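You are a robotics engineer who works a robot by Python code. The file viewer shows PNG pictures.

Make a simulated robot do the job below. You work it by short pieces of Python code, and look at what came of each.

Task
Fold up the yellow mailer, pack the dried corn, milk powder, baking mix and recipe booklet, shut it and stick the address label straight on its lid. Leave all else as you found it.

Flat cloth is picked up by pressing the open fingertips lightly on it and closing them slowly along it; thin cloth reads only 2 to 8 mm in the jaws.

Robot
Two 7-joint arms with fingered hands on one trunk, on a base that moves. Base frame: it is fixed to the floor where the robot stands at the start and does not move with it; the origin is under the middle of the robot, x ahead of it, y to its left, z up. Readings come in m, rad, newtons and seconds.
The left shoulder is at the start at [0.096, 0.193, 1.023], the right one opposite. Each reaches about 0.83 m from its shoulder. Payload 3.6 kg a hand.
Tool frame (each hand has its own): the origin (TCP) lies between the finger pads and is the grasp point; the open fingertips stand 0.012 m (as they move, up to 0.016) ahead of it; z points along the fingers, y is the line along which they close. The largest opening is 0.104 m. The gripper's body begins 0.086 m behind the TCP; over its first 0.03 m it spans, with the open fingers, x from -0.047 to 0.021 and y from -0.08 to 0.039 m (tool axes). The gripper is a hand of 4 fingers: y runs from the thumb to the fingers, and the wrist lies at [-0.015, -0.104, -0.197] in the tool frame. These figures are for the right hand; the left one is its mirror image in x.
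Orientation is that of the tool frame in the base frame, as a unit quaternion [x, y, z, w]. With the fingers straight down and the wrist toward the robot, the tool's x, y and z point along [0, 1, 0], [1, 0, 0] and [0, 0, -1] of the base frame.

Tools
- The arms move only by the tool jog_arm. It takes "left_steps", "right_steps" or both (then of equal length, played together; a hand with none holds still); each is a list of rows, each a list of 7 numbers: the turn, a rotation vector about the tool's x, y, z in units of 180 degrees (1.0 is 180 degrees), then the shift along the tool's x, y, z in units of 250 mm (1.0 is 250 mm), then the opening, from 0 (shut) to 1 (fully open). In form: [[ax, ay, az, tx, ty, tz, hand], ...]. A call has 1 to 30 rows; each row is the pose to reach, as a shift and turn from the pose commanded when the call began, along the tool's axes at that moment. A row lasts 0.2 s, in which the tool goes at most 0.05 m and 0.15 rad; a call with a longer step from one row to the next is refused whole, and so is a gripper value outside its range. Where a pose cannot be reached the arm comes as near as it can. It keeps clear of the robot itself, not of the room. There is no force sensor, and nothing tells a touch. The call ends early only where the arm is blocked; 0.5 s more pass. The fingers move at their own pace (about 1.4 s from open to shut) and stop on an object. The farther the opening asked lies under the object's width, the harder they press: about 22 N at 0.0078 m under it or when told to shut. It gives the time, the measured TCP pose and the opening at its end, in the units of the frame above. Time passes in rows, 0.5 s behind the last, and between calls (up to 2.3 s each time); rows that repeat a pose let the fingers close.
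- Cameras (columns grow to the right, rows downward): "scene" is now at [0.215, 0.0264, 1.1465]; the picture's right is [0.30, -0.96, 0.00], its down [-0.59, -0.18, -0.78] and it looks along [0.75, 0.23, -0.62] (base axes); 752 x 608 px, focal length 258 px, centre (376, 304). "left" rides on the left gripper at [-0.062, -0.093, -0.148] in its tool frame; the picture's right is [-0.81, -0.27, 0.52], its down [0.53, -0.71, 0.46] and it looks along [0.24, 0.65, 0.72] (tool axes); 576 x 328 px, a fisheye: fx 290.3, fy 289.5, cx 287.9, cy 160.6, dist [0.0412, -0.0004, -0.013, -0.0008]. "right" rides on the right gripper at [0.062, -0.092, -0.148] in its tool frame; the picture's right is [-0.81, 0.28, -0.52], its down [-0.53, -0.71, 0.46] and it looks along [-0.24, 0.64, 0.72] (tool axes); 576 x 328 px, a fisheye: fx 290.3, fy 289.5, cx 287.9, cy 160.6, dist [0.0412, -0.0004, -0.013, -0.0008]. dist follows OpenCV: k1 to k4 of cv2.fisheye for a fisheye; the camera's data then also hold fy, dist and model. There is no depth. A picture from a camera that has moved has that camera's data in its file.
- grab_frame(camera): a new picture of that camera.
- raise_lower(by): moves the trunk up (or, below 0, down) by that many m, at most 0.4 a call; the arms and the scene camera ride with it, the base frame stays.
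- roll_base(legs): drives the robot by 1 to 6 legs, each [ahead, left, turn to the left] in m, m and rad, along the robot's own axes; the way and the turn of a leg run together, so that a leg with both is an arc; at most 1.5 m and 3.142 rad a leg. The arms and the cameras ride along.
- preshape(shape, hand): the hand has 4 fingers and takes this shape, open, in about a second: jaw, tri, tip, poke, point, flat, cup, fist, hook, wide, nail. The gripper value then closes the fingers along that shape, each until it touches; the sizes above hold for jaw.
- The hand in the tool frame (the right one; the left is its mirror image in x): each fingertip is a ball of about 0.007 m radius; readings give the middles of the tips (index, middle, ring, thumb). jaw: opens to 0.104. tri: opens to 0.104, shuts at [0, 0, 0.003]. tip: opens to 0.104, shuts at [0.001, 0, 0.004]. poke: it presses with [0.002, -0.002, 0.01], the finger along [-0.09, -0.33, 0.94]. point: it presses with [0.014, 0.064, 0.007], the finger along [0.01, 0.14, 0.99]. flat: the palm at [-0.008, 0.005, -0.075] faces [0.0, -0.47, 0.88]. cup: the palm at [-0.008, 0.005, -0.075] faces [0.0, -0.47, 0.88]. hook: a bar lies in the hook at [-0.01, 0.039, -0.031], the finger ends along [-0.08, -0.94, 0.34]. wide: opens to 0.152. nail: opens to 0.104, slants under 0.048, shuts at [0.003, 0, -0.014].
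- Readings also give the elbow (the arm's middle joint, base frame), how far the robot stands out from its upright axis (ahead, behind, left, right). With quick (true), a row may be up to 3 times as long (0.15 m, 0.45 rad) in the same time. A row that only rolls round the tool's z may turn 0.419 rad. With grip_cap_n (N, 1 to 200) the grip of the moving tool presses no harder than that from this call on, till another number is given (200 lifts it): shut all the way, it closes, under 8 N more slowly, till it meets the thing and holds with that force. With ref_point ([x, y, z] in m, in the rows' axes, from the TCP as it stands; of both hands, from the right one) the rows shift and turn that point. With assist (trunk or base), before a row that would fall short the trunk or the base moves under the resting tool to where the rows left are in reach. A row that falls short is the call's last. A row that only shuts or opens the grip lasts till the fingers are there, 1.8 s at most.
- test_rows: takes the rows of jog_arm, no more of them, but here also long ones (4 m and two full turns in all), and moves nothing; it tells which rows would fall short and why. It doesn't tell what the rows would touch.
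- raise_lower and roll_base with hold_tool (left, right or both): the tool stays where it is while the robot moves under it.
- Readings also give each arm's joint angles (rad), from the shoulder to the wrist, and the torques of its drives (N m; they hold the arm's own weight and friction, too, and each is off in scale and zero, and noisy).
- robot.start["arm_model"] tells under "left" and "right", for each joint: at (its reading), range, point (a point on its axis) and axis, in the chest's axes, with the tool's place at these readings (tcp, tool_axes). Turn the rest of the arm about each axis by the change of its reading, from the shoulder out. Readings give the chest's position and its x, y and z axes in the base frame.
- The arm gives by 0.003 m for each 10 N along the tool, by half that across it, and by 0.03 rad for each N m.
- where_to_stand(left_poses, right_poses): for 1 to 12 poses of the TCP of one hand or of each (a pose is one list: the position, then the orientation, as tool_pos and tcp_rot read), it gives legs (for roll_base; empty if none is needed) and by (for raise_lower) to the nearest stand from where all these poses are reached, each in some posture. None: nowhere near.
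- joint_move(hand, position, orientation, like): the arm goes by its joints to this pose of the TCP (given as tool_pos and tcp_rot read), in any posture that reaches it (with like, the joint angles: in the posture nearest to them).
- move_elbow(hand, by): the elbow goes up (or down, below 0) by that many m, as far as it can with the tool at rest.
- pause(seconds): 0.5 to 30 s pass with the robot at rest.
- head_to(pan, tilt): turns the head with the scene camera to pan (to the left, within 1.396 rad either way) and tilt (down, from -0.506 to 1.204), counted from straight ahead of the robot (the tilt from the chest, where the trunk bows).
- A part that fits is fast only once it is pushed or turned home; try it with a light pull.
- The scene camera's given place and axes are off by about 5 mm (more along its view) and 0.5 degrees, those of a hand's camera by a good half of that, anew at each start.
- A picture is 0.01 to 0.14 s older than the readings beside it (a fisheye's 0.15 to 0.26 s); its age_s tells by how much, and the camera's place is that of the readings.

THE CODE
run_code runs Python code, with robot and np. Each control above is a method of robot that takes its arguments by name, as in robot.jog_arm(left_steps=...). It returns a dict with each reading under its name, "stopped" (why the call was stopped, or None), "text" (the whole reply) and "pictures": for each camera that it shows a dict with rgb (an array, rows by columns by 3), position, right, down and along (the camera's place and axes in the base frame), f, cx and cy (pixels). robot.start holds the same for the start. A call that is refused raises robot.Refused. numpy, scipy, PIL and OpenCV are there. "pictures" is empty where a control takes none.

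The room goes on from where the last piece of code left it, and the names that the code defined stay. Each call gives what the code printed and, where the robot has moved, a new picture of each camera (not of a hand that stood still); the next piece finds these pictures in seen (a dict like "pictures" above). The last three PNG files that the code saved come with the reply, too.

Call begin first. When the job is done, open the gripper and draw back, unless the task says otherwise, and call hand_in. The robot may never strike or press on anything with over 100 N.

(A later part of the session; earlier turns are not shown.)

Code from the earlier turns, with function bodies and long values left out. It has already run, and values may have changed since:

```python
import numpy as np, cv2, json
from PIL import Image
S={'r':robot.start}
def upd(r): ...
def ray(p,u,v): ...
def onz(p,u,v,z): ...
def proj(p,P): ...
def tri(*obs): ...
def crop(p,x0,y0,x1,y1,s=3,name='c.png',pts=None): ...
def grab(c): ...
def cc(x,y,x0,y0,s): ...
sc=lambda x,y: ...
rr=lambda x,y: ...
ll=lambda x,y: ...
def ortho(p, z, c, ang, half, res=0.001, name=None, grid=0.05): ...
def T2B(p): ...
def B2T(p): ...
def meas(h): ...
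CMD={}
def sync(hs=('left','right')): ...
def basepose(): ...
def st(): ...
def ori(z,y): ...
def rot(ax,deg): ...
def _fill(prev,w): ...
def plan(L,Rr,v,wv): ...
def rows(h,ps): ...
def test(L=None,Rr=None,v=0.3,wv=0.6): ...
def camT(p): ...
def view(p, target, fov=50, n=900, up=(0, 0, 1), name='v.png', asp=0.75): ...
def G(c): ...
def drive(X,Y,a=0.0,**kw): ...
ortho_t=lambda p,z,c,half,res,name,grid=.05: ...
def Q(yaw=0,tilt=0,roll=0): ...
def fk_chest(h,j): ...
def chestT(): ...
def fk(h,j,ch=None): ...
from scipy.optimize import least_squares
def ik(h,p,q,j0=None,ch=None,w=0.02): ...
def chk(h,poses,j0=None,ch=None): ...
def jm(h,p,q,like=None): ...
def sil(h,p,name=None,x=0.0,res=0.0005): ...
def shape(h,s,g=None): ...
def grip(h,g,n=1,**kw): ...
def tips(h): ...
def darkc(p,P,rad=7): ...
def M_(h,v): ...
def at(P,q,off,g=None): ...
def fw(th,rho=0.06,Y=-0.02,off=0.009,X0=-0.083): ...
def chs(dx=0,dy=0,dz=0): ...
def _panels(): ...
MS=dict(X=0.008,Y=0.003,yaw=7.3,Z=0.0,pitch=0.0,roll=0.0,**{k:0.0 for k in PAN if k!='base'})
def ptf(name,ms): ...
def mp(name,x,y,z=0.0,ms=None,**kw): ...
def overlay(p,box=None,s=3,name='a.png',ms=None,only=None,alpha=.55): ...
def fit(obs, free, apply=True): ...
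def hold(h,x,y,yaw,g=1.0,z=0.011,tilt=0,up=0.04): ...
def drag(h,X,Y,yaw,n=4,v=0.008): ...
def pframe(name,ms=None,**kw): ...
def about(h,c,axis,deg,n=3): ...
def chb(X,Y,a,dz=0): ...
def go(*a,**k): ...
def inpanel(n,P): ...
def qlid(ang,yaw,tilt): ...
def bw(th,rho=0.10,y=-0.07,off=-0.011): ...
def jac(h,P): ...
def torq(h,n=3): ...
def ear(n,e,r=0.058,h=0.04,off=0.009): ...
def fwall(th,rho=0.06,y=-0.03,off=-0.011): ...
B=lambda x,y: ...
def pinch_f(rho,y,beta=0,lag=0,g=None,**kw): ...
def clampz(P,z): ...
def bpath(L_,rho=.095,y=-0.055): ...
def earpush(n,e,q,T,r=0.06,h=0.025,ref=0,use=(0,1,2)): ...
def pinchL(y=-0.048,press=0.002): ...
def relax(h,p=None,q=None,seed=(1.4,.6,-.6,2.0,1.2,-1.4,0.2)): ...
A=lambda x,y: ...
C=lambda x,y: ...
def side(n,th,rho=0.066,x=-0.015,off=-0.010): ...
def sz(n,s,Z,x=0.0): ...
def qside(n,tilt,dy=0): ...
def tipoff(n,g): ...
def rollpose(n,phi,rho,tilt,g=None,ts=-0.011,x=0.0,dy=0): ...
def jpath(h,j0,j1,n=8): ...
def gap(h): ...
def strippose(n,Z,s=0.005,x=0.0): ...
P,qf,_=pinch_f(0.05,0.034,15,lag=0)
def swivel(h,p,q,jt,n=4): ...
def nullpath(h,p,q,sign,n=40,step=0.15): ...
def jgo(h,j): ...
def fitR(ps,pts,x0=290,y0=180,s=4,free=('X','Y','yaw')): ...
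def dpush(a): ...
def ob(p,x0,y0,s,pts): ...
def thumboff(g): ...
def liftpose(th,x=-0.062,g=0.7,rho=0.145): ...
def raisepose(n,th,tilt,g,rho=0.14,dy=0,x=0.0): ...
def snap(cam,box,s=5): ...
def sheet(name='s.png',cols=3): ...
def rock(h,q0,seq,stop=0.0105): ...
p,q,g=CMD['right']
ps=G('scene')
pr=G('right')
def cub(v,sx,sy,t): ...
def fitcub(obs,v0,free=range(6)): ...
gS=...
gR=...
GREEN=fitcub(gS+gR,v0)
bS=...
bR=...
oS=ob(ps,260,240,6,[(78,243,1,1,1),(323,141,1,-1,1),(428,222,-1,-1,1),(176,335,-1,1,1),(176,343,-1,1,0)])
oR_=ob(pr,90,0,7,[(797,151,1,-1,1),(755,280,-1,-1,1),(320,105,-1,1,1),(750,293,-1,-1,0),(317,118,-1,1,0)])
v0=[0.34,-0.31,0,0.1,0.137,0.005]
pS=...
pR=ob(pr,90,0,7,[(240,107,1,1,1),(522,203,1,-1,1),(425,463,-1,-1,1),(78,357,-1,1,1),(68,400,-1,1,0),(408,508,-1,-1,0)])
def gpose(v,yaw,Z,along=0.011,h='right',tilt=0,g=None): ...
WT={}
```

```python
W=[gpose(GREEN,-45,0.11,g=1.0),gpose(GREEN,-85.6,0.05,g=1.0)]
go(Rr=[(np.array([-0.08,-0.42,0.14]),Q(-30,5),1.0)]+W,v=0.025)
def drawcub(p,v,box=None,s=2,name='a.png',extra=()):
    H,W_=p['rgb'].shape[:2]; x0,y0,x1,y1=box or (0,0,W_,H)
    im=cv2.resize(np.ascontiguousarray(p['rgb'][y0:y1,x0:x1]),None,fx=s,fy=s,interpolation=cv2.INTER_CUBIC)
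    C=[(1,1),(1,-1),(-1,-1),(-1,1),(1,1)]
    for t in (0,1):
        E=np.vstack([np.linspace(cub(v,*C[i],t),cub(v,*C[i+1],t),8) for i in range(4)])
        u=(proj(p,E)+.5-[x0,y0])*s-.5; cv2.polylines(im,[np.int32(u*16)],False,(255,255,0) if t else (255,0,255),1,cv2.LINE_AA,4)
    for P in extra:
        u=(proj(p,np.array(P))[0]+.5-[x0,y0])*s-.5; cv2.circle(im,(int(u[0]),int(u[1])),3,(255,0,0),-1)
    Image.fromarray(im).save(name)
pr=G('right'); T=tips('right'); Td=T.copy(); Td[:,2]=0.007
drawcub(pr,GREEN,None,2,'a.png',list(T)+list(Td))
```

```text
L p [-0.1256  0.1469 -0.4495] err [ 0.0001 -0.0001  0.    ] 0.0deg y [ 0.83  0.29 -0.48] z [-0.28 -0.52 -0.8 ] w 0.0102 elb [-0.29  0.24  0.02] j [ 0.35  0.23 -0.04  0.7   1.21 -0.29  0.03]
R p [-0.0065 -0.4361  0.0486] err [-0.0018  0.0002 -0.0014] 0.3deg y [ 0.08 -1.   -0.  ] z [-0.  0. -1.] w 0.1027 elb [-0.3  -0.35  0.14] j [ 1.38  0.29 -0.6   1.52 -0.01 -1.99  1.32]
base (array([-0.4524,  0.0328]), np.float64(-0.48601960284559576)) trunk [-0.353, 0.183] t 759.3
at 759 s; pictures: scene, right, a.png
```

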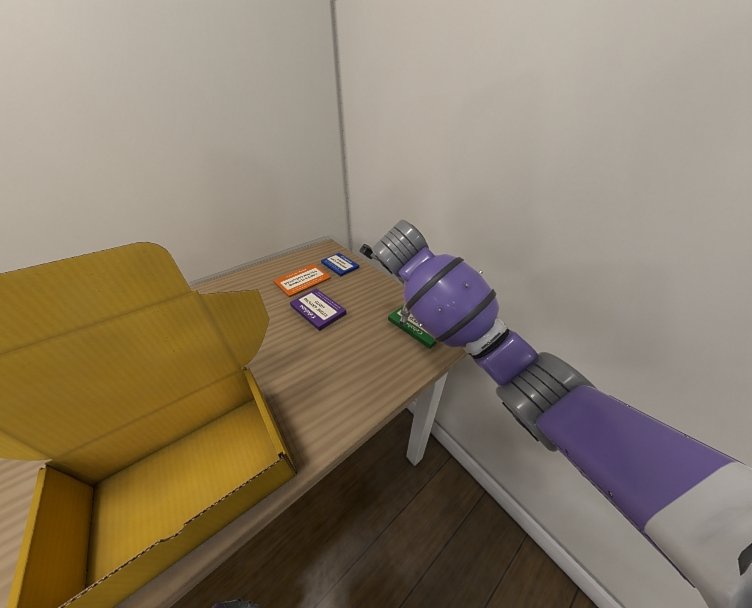

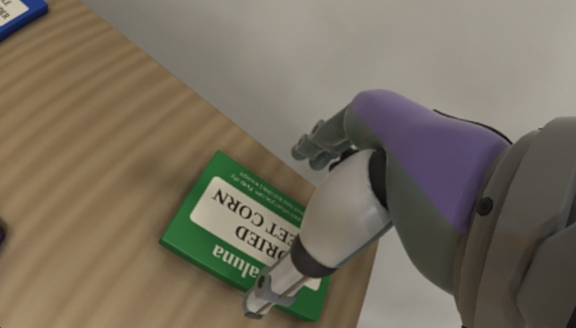

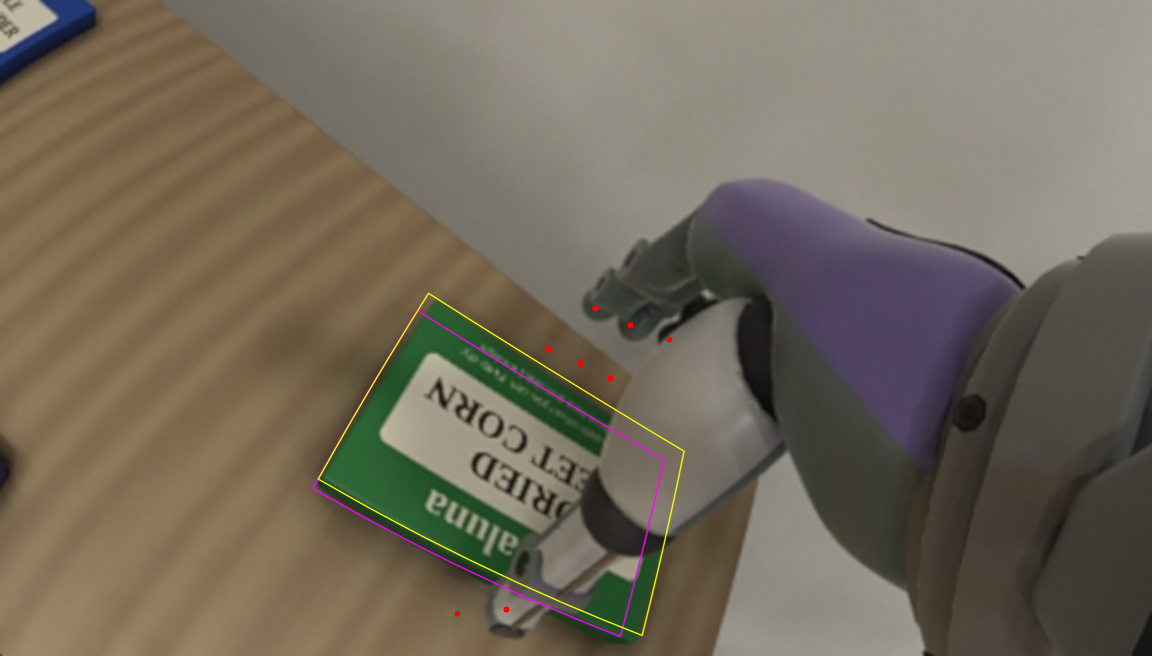

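```python
G2=GREEN.copy(); G2[1]+=0.001
go(Rr=[gpose(G2,-85.6,0.0125,g=1.0)],v=0.01)
print(tips('right').round(4))
print(grip('right',0.55,n=4,grip_cap_n=15)); print(grip('right',0.0,n=3)); print(tips('right').round(4))
go(Rr=[gpose(G2,-85.6,0.045,g=0.0)],v=0.008)
ps=G('scene'); crop(ps,340,230,520,380,5,'a.png')
```

```text
L p [-0.1257  0.1468 -0.4494] err [ 0.     -0.0001  0.0001] 0.0deg y [ 0.83  0.29 -0.48] z [-0.28 -0.52 -0.8 ] w 0.0102 elb [-0.29  0.24  0.02] j [ 0.36  0.23 -0.04  0.69  1.22 -0.29  0.01]
R p [-0.0057 -0.4352  0.0096] err [-0.0011  0.0002 -0.0029] 0.3deg y [ 0.08 -1.   -0.  ] z [-0.  0. -1.] w 0.1027 elb [-0.3  -0.35  0.12] j [ 1.32  0.3  -0.62  1.47 -0.01 -1.9   1.36]
base (array([-0.4524,  0.0328]), np.float64(-0.48601960284559576)) trunk [-0.353, 0.183] t 760.5
[[ 0.004  -0.4903  0.005 ]
 [-0.0119 -0.4946  0.0051]
 [-0.0277 -0.4976  0.0092]
 [-0.0106 -0.3768  0.0072]]
0.083
0.0821
[[ 0.0035 -0.4819  0.0054]
 [-0.0124 -0.4831  0.0054]
 [-0.0295 -0.4838  0.0096]
 [-0.0098 -0.3868  0.0064]]
L p [-0.1257  0.1468 -0.4495] err [ 0.     -0.0001  0.    ] 0.0deg y [ 0.83  0.29 -0.48] z [-0.28 -0.52 -0.8 ] w 0.0102 elb [-0.29  0.24  0.02] j [ 0.36  0.23 -0.04  0.69  1.22 -0.29  0.01]
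R p [-0.0057 -0.4344  0.0447] err [-0.0011  0.001  -0.0003] 0.3deg y [ 0.08 -1.   -0.  ] z [-0.  0. -1.] w 0.0834 elb [-0.3  -0.35  0.13] j [ 1.37  0.29 -0.6   1.51 -0.   -1.98  1.32]
base (array([-0.4524,  0.0328]), np.float64(-0.48601960284559576)) trunk [-0.353, 0.183] t 764.6
at 765 s; pictures: scene, right, a.png
```

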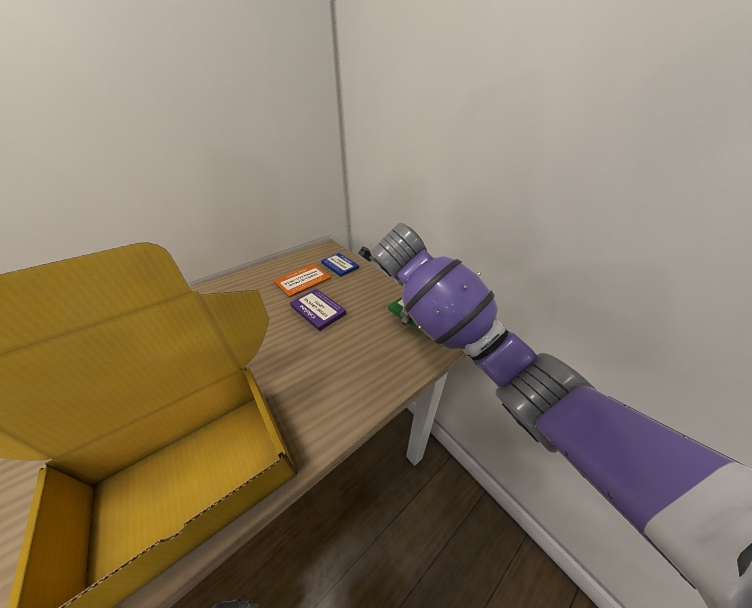

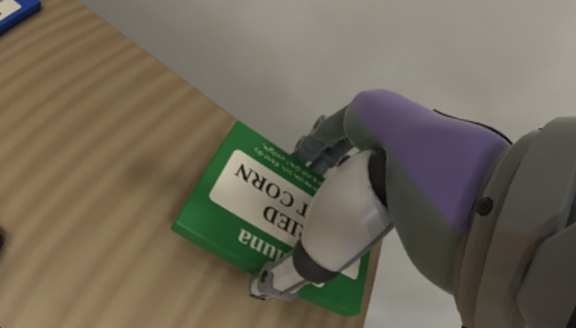

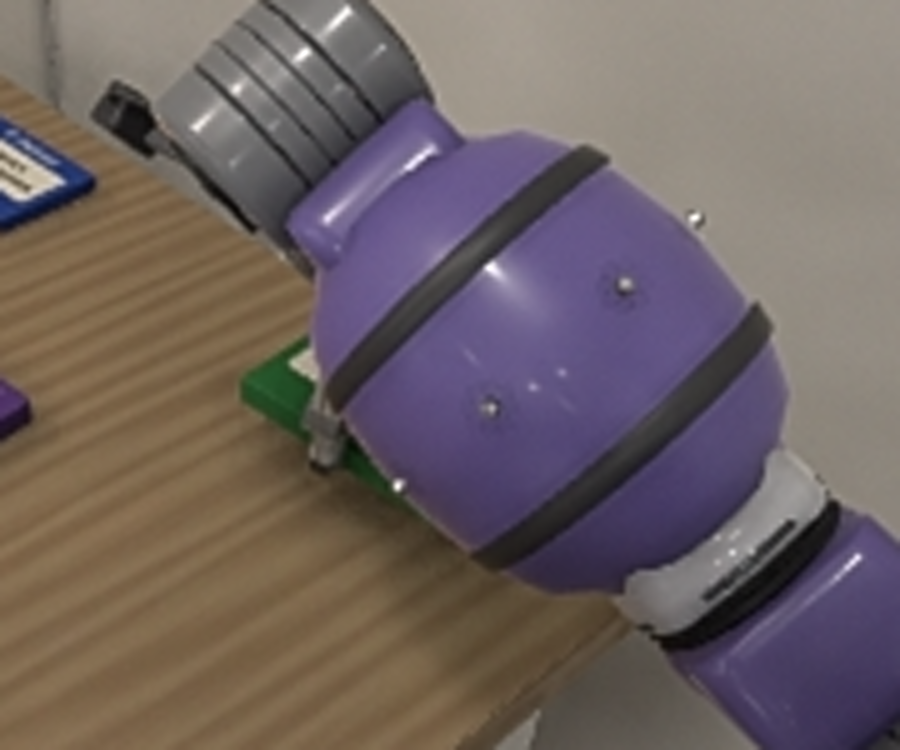

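```python
go(Rr=[(np.array([-0.03,-0.40,0.08]),Q(-55,4)),(np.array([-0.07,-0.235,0.13]),Q(-23,8))],v=0.02,wv=0.08,show=False)
drive(-0.52,0.17,np.radians(-8)); CMD['right']=(CMD['right'][0],CMD['right'][1],0.0)
r=upd(robot.head_to(pan=-0.1,tilt=0.7))
ps=G('scene'); pr=G('right'); overlay(ps,(250,180,560,440),3,'a.png'); overlay(pr,None,2,'b.png')
```

```text
L p [-0.2556  0.3901 -0.4488] err [0. 0. 0.] 0.0deg y [ 0.68  0.55 -0.48] z [-0.09 -0.59 -0.8 ] w 0.0102 elb [-0.44  0.42  0.01] j [ 0.35  0.23 -0.04  0.69  1.22 -0.29  0.01]
R p [-0.0721  0.0509  0.13  ] err [0. 0. 0.] 0.0deg y [ 0.99 -0.05  0.14] z [ 0.14 -0.01 -0.99] w 0.0814 elb [-0.27 -0.16  0.12] j [ 1.29  0.39 -0.75  2.38  0.32 -2.02  0.89]
base (array([-0.5234,  0.1686]), np.float64(-0.13201960284559577)) trunk [-0.354, 0.182] t 770.8
at 772 s; pictures: scene, right, left, a.png, b.png
```

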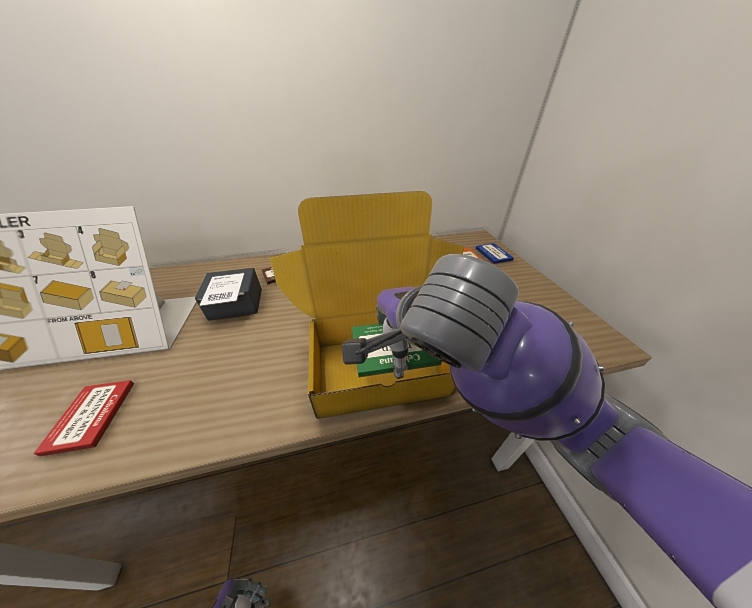

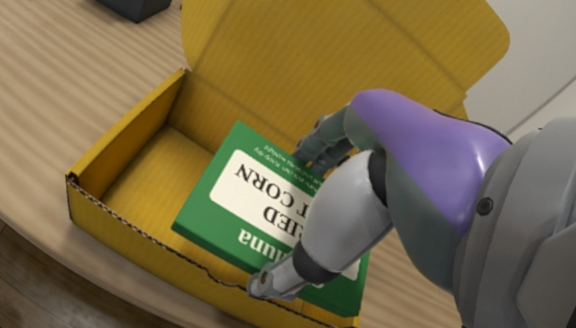

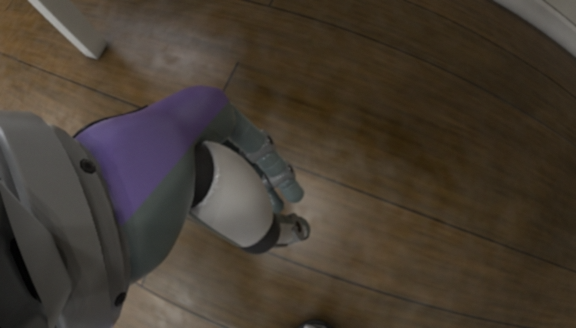

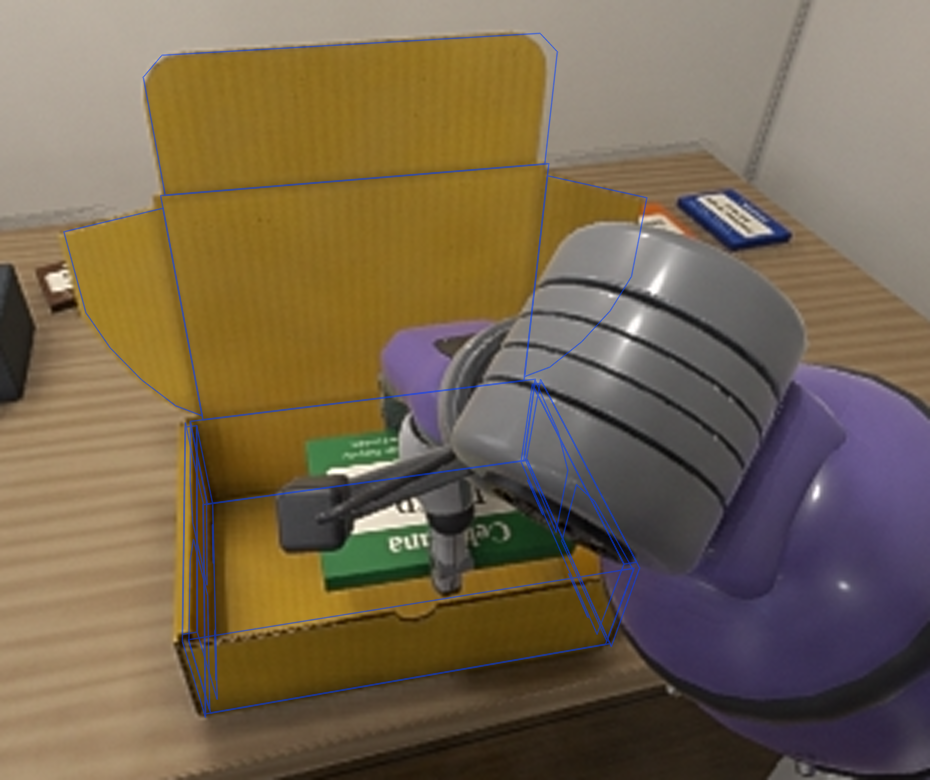

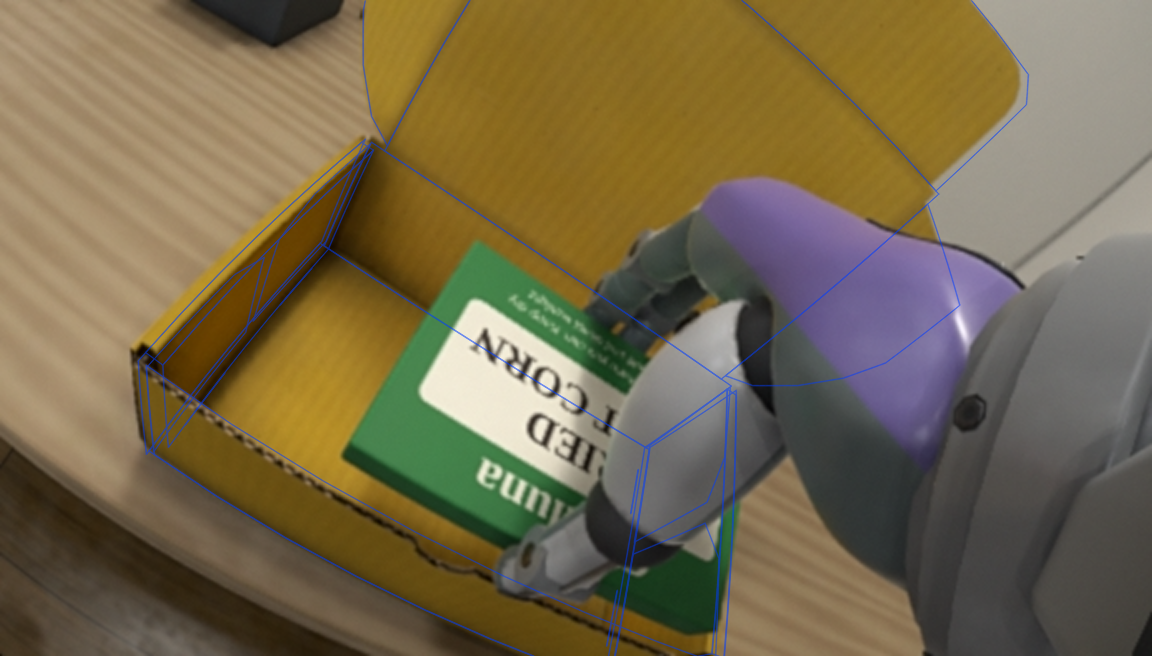

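```python
def bp(x,y,Z): P=mp('base',x,y); P[2]=Z; return P
def bq(yaw=0,tilt=0,roll=0): return rot('z',MS['yaw'])*Q(yaw,tilt,roll)
MS['Y']+=0.002
go(Rr=[(bp(0.0,0.005,0.115),bq(0,5)),(bp(0.003,0.005,0.07),bq(0,0)),(bp(0.004,0.005,0.025),bq(0,0))],v=0.012,show=False)
go(Rr=[(bp(0.004,0.005,0.0145),bq(0,0))],v=0.004)
print(grip('right',0.93,n=3))
go(Rr=[(bp(0.003,0.005,0.06),bq(0,0)),(bp(-0.005,0.005,0.115),bq(0,6)),(bp(-0.05,-0.05,0.14),bq(0,12))],v=0.015,show=False)
pr=G('right'); ps=G('scene'); crop(ps,280,280,480,430,5,'a.png')
```

```text
L p [-0.2558  0.3901 -0.4489] err [-0.0001 -0.     -0.0001] 0.0deg y [ 0.68  0.55 -0.48] z [-0.09 -0.59 -0.8 ] w 0.0102 elb [-0.44  0.42  0.02] j [ 0.36  0.23 -0.04  0.69  1.22 -0.29  0.01]
R p [-0.0194  0.0632  0.0132] err [ 0.0002  0.001  -0.0013] 0.2deg y [ 1.   -0.05  0.  ] z [ 0. -0. -1.] w 0.0806 elb [-0.29 -0.15  0.09] j [ 1.17  0.37 -0.83  2.01  0.26 -1.67  0.84]
base (array([-0.5234,  0.1686]), np.float64(-0.13101960284559577)) trunk [-0.354, 0.182] t 775.6
0.0969
at 781 s; pictures: scene, right, a.png
```

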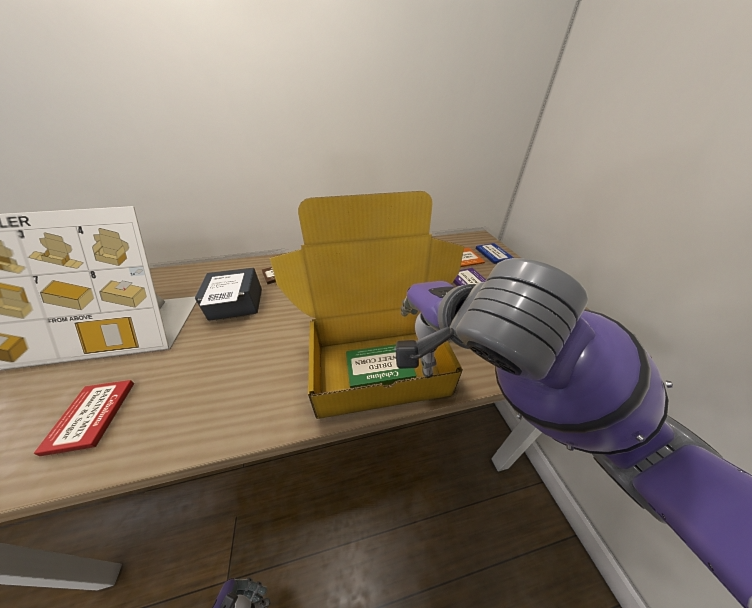

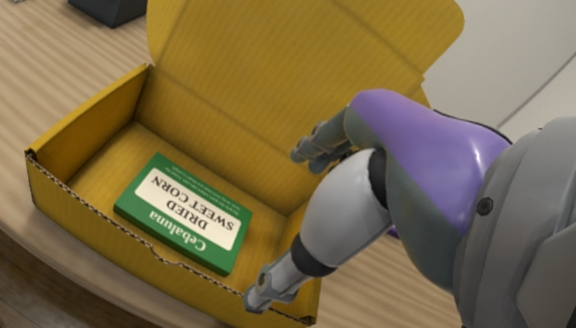

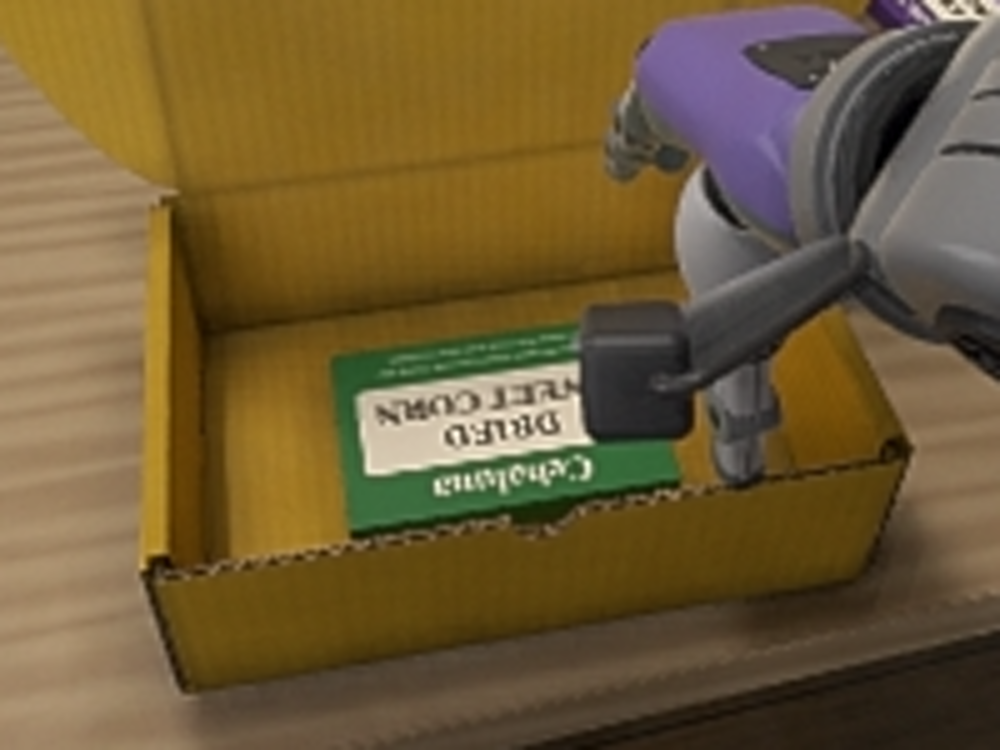

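```python
BLUE=np.array([0.344,-0.441,2.7,0.110,0.074,0.010])
seed=np.array([1.2,.5,-.4,1.9,0.9,-1.5,0.3])
for b in ((-0.38,-0.13,15),(-0.35,-0.13,12),(-0.36,-0.16,20)):
    print(b); chk('right',[(np.array([0.12,-0.37,0.12]),Q(0,10)),(np.array([0.33,-0.435,0.06]),Q(2.7,4)),(np.array([0.344,-0.435,0.008]),Q(2.7,0)),(np.array([0.38,-0.31,0.012]),Q(0,20))],seed,chb(*b))
```

```text
(-0.38, -0.13, 15)
r [ 0.12 -0.37  0.12] e 0.0000 0.0 j [ 0.57  0.58  0.49  2.47  0.56 -1.79  0.33] marg 0.04 elb [-0.18 -0.46  0.07] wr [-0.02 -0.38  0.3 ]
r [ 0.33  -0.435  0.06 ] e 0.0000 0.0 j [ 1.13  0.62  0.19  1.39  0.5  -1.38 -0.08] marg 0.62 elb [-0.05 -0.43  0.13] wr [ 0.21 -0.46  0.25]
r [ 0.344 -0.435  0.008] e 0.0000 0.0 j [ 1.18  0.59  0.14  1.18  0.48 -1.28 -0.13] marg 0.72 elb [-0.04 -0.42  0.13] wr [ 0.24 -0.45  0.21]
r [ 0.38  -0.31   0.012] e 0.0000 0.0 j [ 1.06  0.32  0.1   1.41  0.13 -0.97  0.12] marg 0.72 elb [-0.06 -0.35  0.08] wr [ 0.21 -0.33  0.16]
(-0.35, -0.13, 12)
r [ 0.12 -0.37  0.12] e 0.0072 1.9 j [ 0.57  0.61  0.45  2.5   0.62 -1.81  0.37] marg 0.01 elb [-0.16 -0.48  0.07] wr [-0.01 -0.39  0.3 ]
r [ 0.33  -0.435  0.06 ] e 0.0000 0.0 j [ 1.08  0.62  0.14  1.52  0.53 -1.42 -0.01] marg 0.59 elb [-0.04 -0.45  0.12] wr [ 0.21 -0.46  0.25]
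r [ 0.344 -0.435  0.008] e 0.0000 0.0 j [ 1.12  0.58  0.09  1.32  0.5  -1.32 -0.06] marg 0.68 elb [-0.04 -0.44  0.12] wr [ 0.24 -0.45  0.21]
r [ 0.38  -0.31   0.012] e 0.0000 0.0 j [ 1.01  0.31  0.03  1.52  0.13 -1.01  0.18] marg 0.71 elb [-0.06 -0.36  0.07] wr [ 0.21 -0.33  0.16]
(-0.36, -0.16, 20)
r [ 0.12 -0.37  0.12] e 0.0157 4.2 j [ 0.52  0.58  0.59  2.5   0.63 -1.88  0.37] marg 0.01 elb [-0.14 -0.48  0.07] wr [ 0.01 -0.4   0.3 ]
r [ 0.33  -0.435  0.06 ] e 0.0000 0.0 j [ 0.94  0.67  0.3   1.6   0.53 -1.44  0.04] marg 0.57 elb [-0.04 -0.46  0.11] wr [ 0.21 -0.46  0.25]
r [ 0.344 -0.435  0.008] e 0.0000 0.0 j [ 0.98  0.64  0.24  1.41  0.5  -1.35 -0.01] marg 0.66 elb [-0.03 -0.45  0.11] wr [ 0.24 -0.45  0.21]
r [ 0.38  -0.31   0.012] e 0.0000 0.0 j [ 0.93  0.36  0.14  1.59  0.1  -1.04  0.22] marg 0.76 elb [-0.05 -0.37  0.06] wr [ 0.21 -0.33  0.16]
at 781 s; pictures: none, as the robot has not moved
```

```python
def relpose(P,q,b):  # pose now that becomes (P,q) when the base stands at b
    (x,y),h=basepose(); d=rot('z',np.degrees(h)-b[2])
    return np.array([x,y,0])+d.apply(np.array(P)-[b[0],b[1],0]), d*q
go(Rr=[(bp(-0.07,-0.06,0.14),bq(0,12),0.5)],v=0.02,show=False)
drive(-0.88,0.15,0.0)
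BM=(-0.42,-0.10,12)
P,q=relpose([0.30,-0.43,0.075],Q(2.7,4),BM); print(P.round(3)); chk('right',[(P,q)])
go(Rr=[(P,q,0.5)],v=0.035); shape('right','wide',0.9)
```

```text
NOTE {'right hand out of reach, approached as far as the arm can': 'row 2 (row 2: joint 4 at its end (1 is at the shoulder); short by 0.011 m and 0.0 rad)'}
L p [-0.2558  0.3901 -0.4488] err [-0.0001 -0.      0.    ] 0.0deg y [ 0.68  0.55 -0.48] z [-0.09 -0.59 -0.8 ] w 0.0102 elb [-0.44  0.42  0.02] j [ 0.36  0.23 -0.04  0.69  1.22 -0.29  0.01]
R p [-0.085   0.0052  0.1405] err [0. 0. 0.] 0.0deg y [ 0.98 -0.05  0.21] z [ 0.21 -0.01 -0.98] w 0.0592 elb [-0.31 -0.2   0.12] j [ 1.2   0.54 -0.62  2.51  0.37 -1.94  0.85]
base (array([-0.5234,  0.1686]), np.float64(-0.13101960284559577)) trunk [-0.354, 0.182] t 781.5
Traceback (most recent call last):
  File "code174", line 4, in <module>
    go(Rr=[(bp(-0.07,-0.06,0.14),bq(0,12),0.5)],v=0.02,show=False)
    ~~^^^^^^^^^^^^^^^^^^^^^^^^^^^^^^^^^^^^^^^^^^^^^^^^^^^^^^^^^^^^
  File "code39", line 4, in go
    if not _go(*a,**k): raise RuntimeError('move fell short')
                        ^^^^^^^^^^^^^^^^^^^^^^^^^^^^^^^^^^^^^
RuntimeError: move fell short
at 782 s; pictures: scene, right
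```

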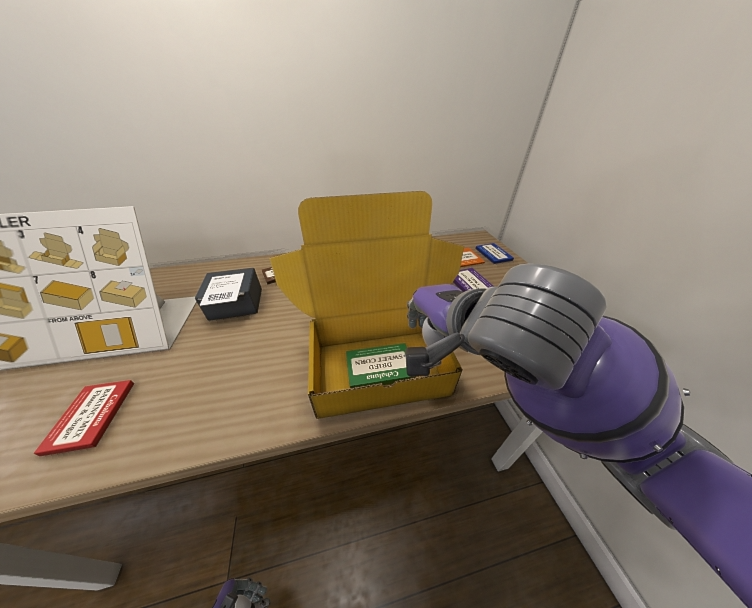

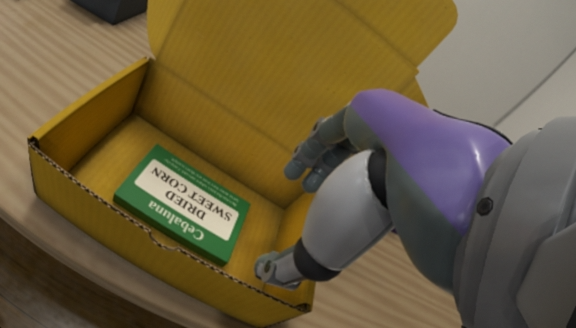

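```python
drive(-0.88,0.15,0.0)
BM=(-0.42,-0.10,12)
P,q=relpose([0.30,-0.43,0.075],Q(2.7,4),BM); print(P.round(3)); chk('right',[(P,q)])
go(Rr=[(np.array([-0.25,-0.08,0.11]),Q(-5,5),0.5),(P,q,0.5)],v=0.035); shape('right','wide',0.9)
```

```text
L p [-0.6501  0.4066 -0.4482] err [0. 0. 0.] 0.0deg y [ 0.59  0.65 -0.48] z [-0.  -0.6 -0.8] w 0.0102 elb [-0.84  0.42  0.02] j [ 0.35  0.23 -0.04  0.69  1.22 -0.29  0.01]
R p [-0.4257  0.0493  0.1387] err [0. 0. 0.] 0.0deg y [0.97 0.09 0.21] z [ 0.21  0.02 -0.98] w 0.0514 elb [-0.61 -0.18  0.11] j [ 1.2   0.54 -0.62  2.51  0.37 -1.94  0.85]
base (array([-0.8818,  0.1502]), np.float64(0.013980397154404245)) trunk [-0.354, 0.182] t 784.5
[-0.24  -0.313  0.075]
r [-0.24  -0.313  0.075] e 0.0000 0.0 j [ 1.3   0.83 -0.23  1.25  0.77 -1.22  0.07] marg 0.79 elb [-0.63 -0.27  0.18] wr [-0.36 -0.31  0.26]
L p [-0.65    0.4067 -0.4484] err [ 0.0001  0.0001 -0.0002] 0.0deg y [ 0.59  0.65 -0.48] z [-0.  -0.6 -0.8] w 0.0102 elb [-0.84  0.41  0.02] j [ 0.35  0.23 -0.04  0.7   1.21 -0.29  0.03]
R p [-0.241  -0.3132  0.0752] err [-0.0014  0.0002  0.0002] 0.3deg y [ 0.99 -0.15  0.07] z [ 0.06 -0.01 -1.  ] w 0.0514 elb [-0.64 -0.27  0.18] j [ 1.3   0.86 -0.26  1.26  0.8  -1.21  0.08]
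base (array([-0.8818,  0.1502]), np.float64(0.013980397154404245)) trunk [-0.354, 0.182] t 787.8
at 790 s; pictures: scene, right, left
```

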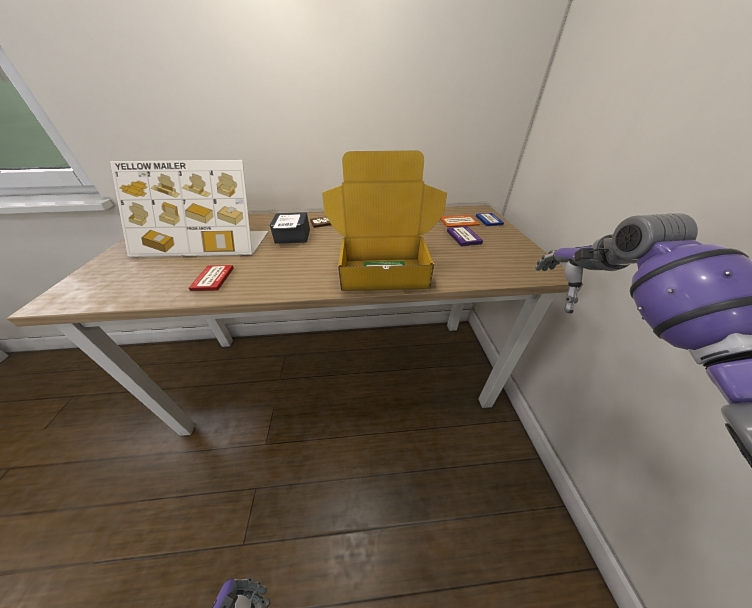

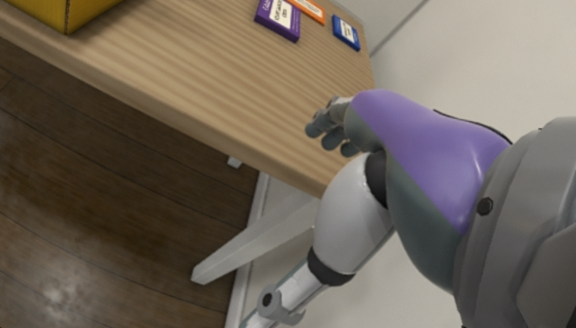

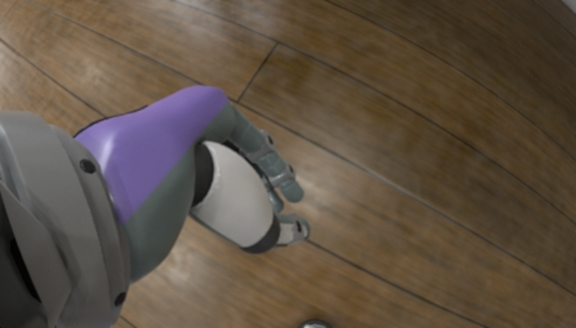

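```python
drive(-0.82,0.08,np.radians(12)); drive(-0.42,-0.10,np.radians(12))
r=upd(robot.head_to(pan=-0.55,tilt=0.6))
ps=G('scene'); pr=G('right'); T=tips('right'); drawcub(pr,BLUE,None,2,'a.png',list(T)); print(S['r']['stands out'])
```

```text
L p [-0.6416  0.3754 -0.4497] err [0. 0. 0.] 0.0deg y [ 0.46  0.75 -0.48] z [ 0.11 -0.59 -0.8 ] w 0.0102 elb [-0.83  0.35  0.02] j [ 0.35  0.23 -0.04  0.7   1.21 -0.29  0.03]
R p [-0.1034 -0.2519  0.0761] err [0. 0. 0.] 0.0deg y [1.   0.05 0.07] z [ 0.07  0.   -1.  ] w 0.1368 elb [-0.5  -0.29  0.18] j [ 1.3   0.86 -0.26  1.26  0.8  -1.21  0.09]
base (array([-0.8245,  0.0745]), np.float64(0.2089803971544042)) trunk [-0.353, 0.183] t 792.2
L p [-0.2406  0.198  -0.448 ] err [0. 0. 0.] 0.0deg y [ 0.46  0.75 -0.48] z [ 0.11 -0.59 -0.8 ] w 0.0102 elb [-0.43  0.17  0.02] j [ 0.35  0.23 -0.04  0.7   1.21 -0.29  0.03]
R p [ 0.2966 -0.4296  0.0757] err [0. 0. 0.] 0.0deg y [1.   0.05 0.07] z [ 0.07  0.   -1.  ] w 0.1368 elb [-0.1  -0.47  0.19] j [ 1.3   0.86 -0.26  1.26  0.8  -1.21  0.09]
base (array([-0.4173, -0.1001]), np.float64(0.2109803971544042)) trunk [-0.353, 0.183] t 795.3
[0.722, 0.272, 0.387, 0.527]
at 797 s; pictures: scene, right, left, a.png
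```

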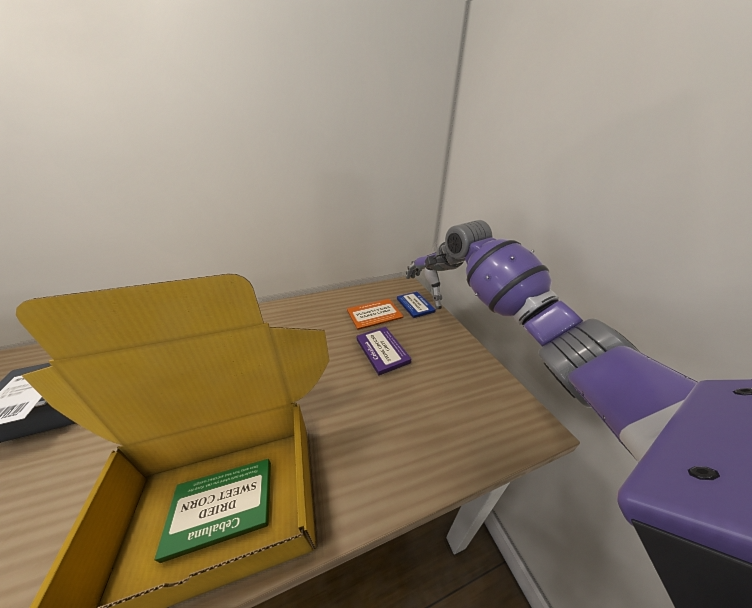

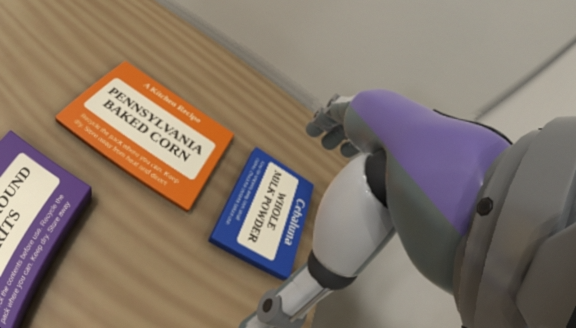

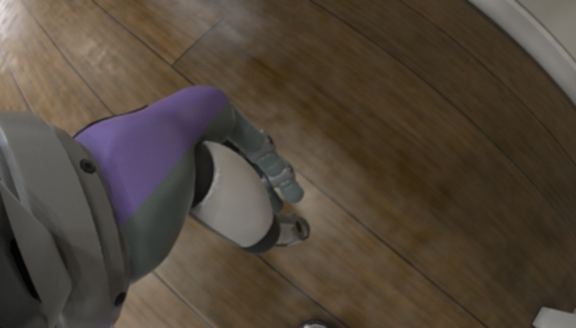

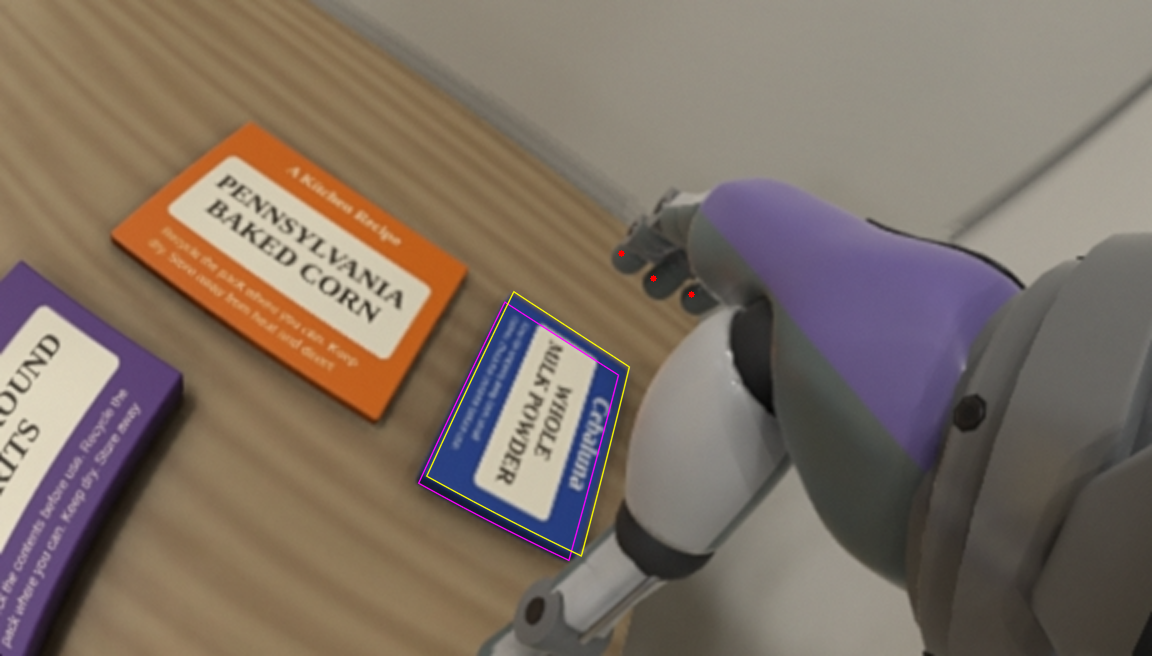

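```python
prB=pr; crop(pr,45,50,245,220,6,'b.png')
B2=BLUE.copy(); B2[0]-=0.001
go(Rr=[gpose(B2,2.7,0.04,g=0.85),gpose(B2,2.7,0.0095,g=0.85)],v=0.012)
print(tips('right').round(4))
pr=G('right'); drawcub(pr,BLUE,(150,100,400,328),4,'a.png',list(tips('right')))
```

```text
L p [-0.2403  0.1979 -0.448 ] err [ 0.0003 -0.0001  0.    ] 0.0deg y [ 0.46  0.75 -0.48] z [ 0.11 -0.59 -0.8 ] w 0.0102 elb [-0.43  0.17  0.02] j [ 0.35  0.23 -0.04  0.7   1.21 -0.29  0.03]
R p [ 0.343  -0.4367  0.0098] err [ 0.0002 -0.0012  0.0003] 0.1deg y [1.   0.05 0.  ] z [ 0. -0. -1.] w 0.13 elb [-0.05 -0.41  0.2 ] j [ 1.54  0.66 -0.35  0.68  0.76 -1.02 -0.18]
base (array([-0.417 , -0.1001]), np.float64(0.2109803971544042)) trunk [-0.353, 0.183] t 798.7
[[ 0.413  -0.4274  0.0147]
 [ 0.4155 -0.445   0.0132]
 [ 0.4161 -0.4607  0.017 ]
 [ 0.2718 -0.4397  0.016 ]]
at 799 s; pictures: scene, right, b.png, a.png
```

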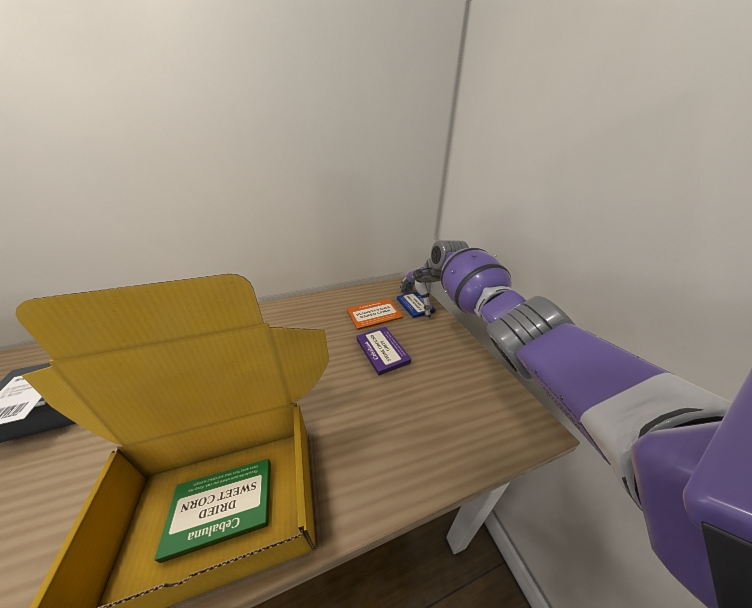

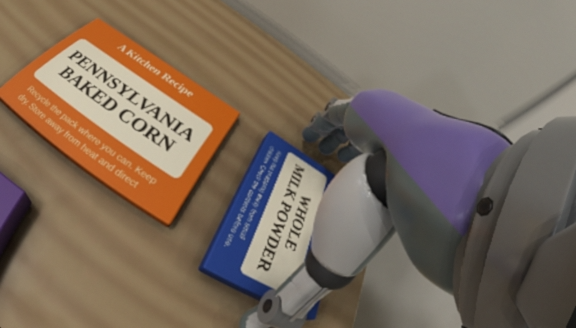

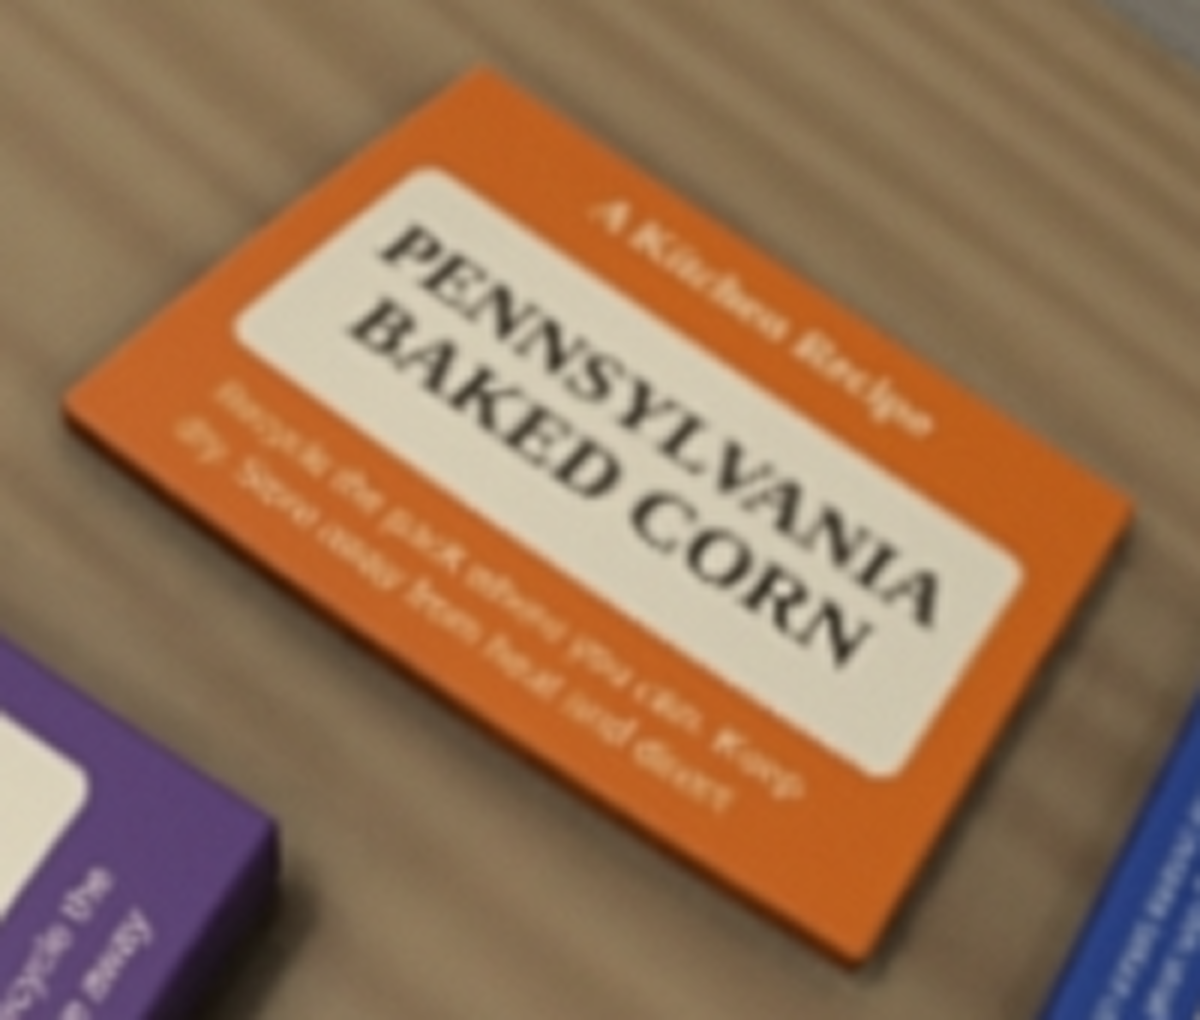

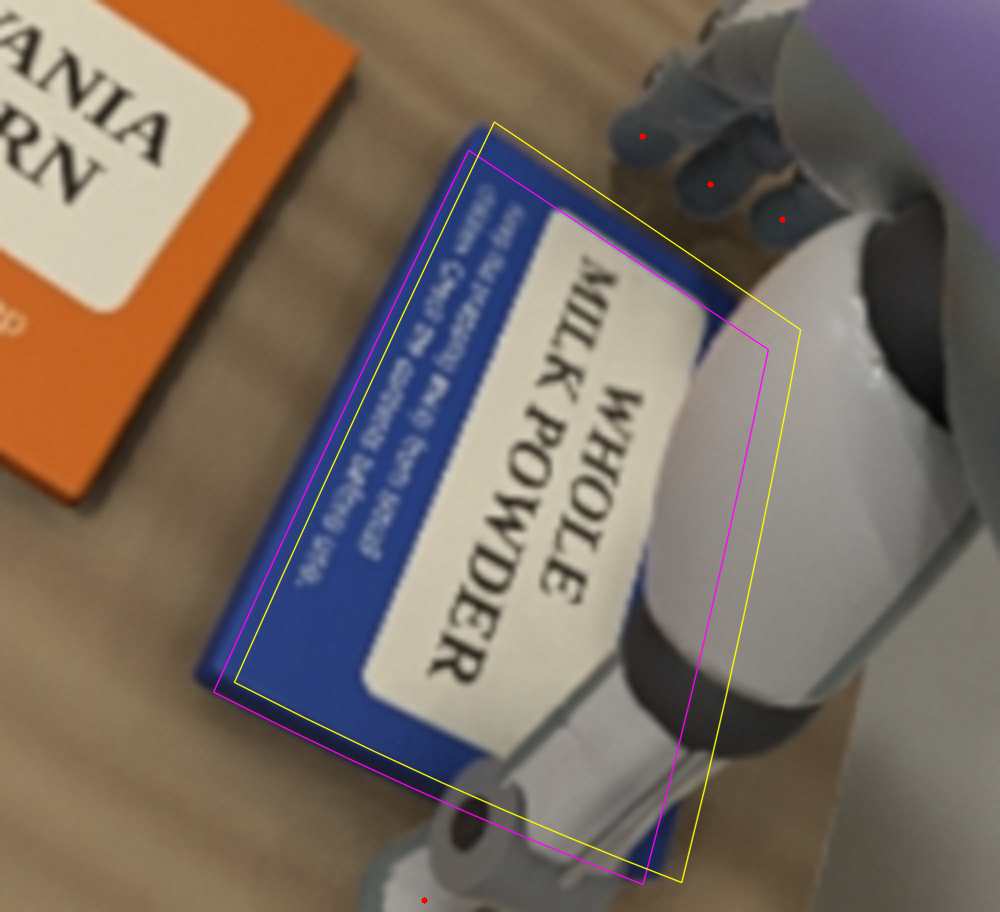

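```python
p,q,g=CMD['right']
go(Rr=[(p+[0,0.002,-0.003],q,0.85)],v=0.003,show=False)
print(grip('right',0.6,n=3,grip_cap_n=15),tips('right').round(4)); print(grip('right',0.0,n=3),tips('right').round(4),meas('right')[0].round(4))
p,q,g=CMD['right']
go(Rr=[(p+[0,0,0.035],q,0.0)],v=0.007)
ps=G('scene'); crop(ps,340,230,500,380,5,'a.png')
```

```text
0.1097 [[ 0.4039 -0.4244  0.0058]
 [ 0.4047 -0.4418  0.0056]
 [ 0.4048 -0.4575  0.0086]
 [ 0.2829 -0.4363  0.0053]]
0.1096 [[ 0.404  -0.4243  0.0058]
 [ 0.4048 -0.4418  0.0056]
 [ 0.4049 -0.4574  0.0086]
 [ 0.283  -0.4362  0.0053]] [ 0.3427 -0.4333  0.0068]
L p [-0.2403  0.1979 -0.448 ] err [ 0.0003 -0.0001  0.    ] 0.0deg y [ 0.46  0.75 -0.48] z [ 0.11 -0.59 -0.8 ] w 0.0102 elb [-0.43  0.17  0.02] j [ 0.35  0.23 -0.04  0.7   1.21 -0.29  0.03]
R p [ 0.3452 -0.4337  0.0432] err [ 0.0025 -0.0002  0.0017] 0.0deg y [1.   0.05 0.  ] z [ 0.  0. -1.] w 0.1093 elb [-0.04 -0.41  0.22] j [ 1.57  0.68 -0.35  0.75  0.75 -1.1  -0.15]
base (array([-0.417 , -0.1001]), np.float64(0.2109803971544042)) trunk [-0.353, 0.183] t 803.8
at 804 s; pictures: scene, right, a.png
```

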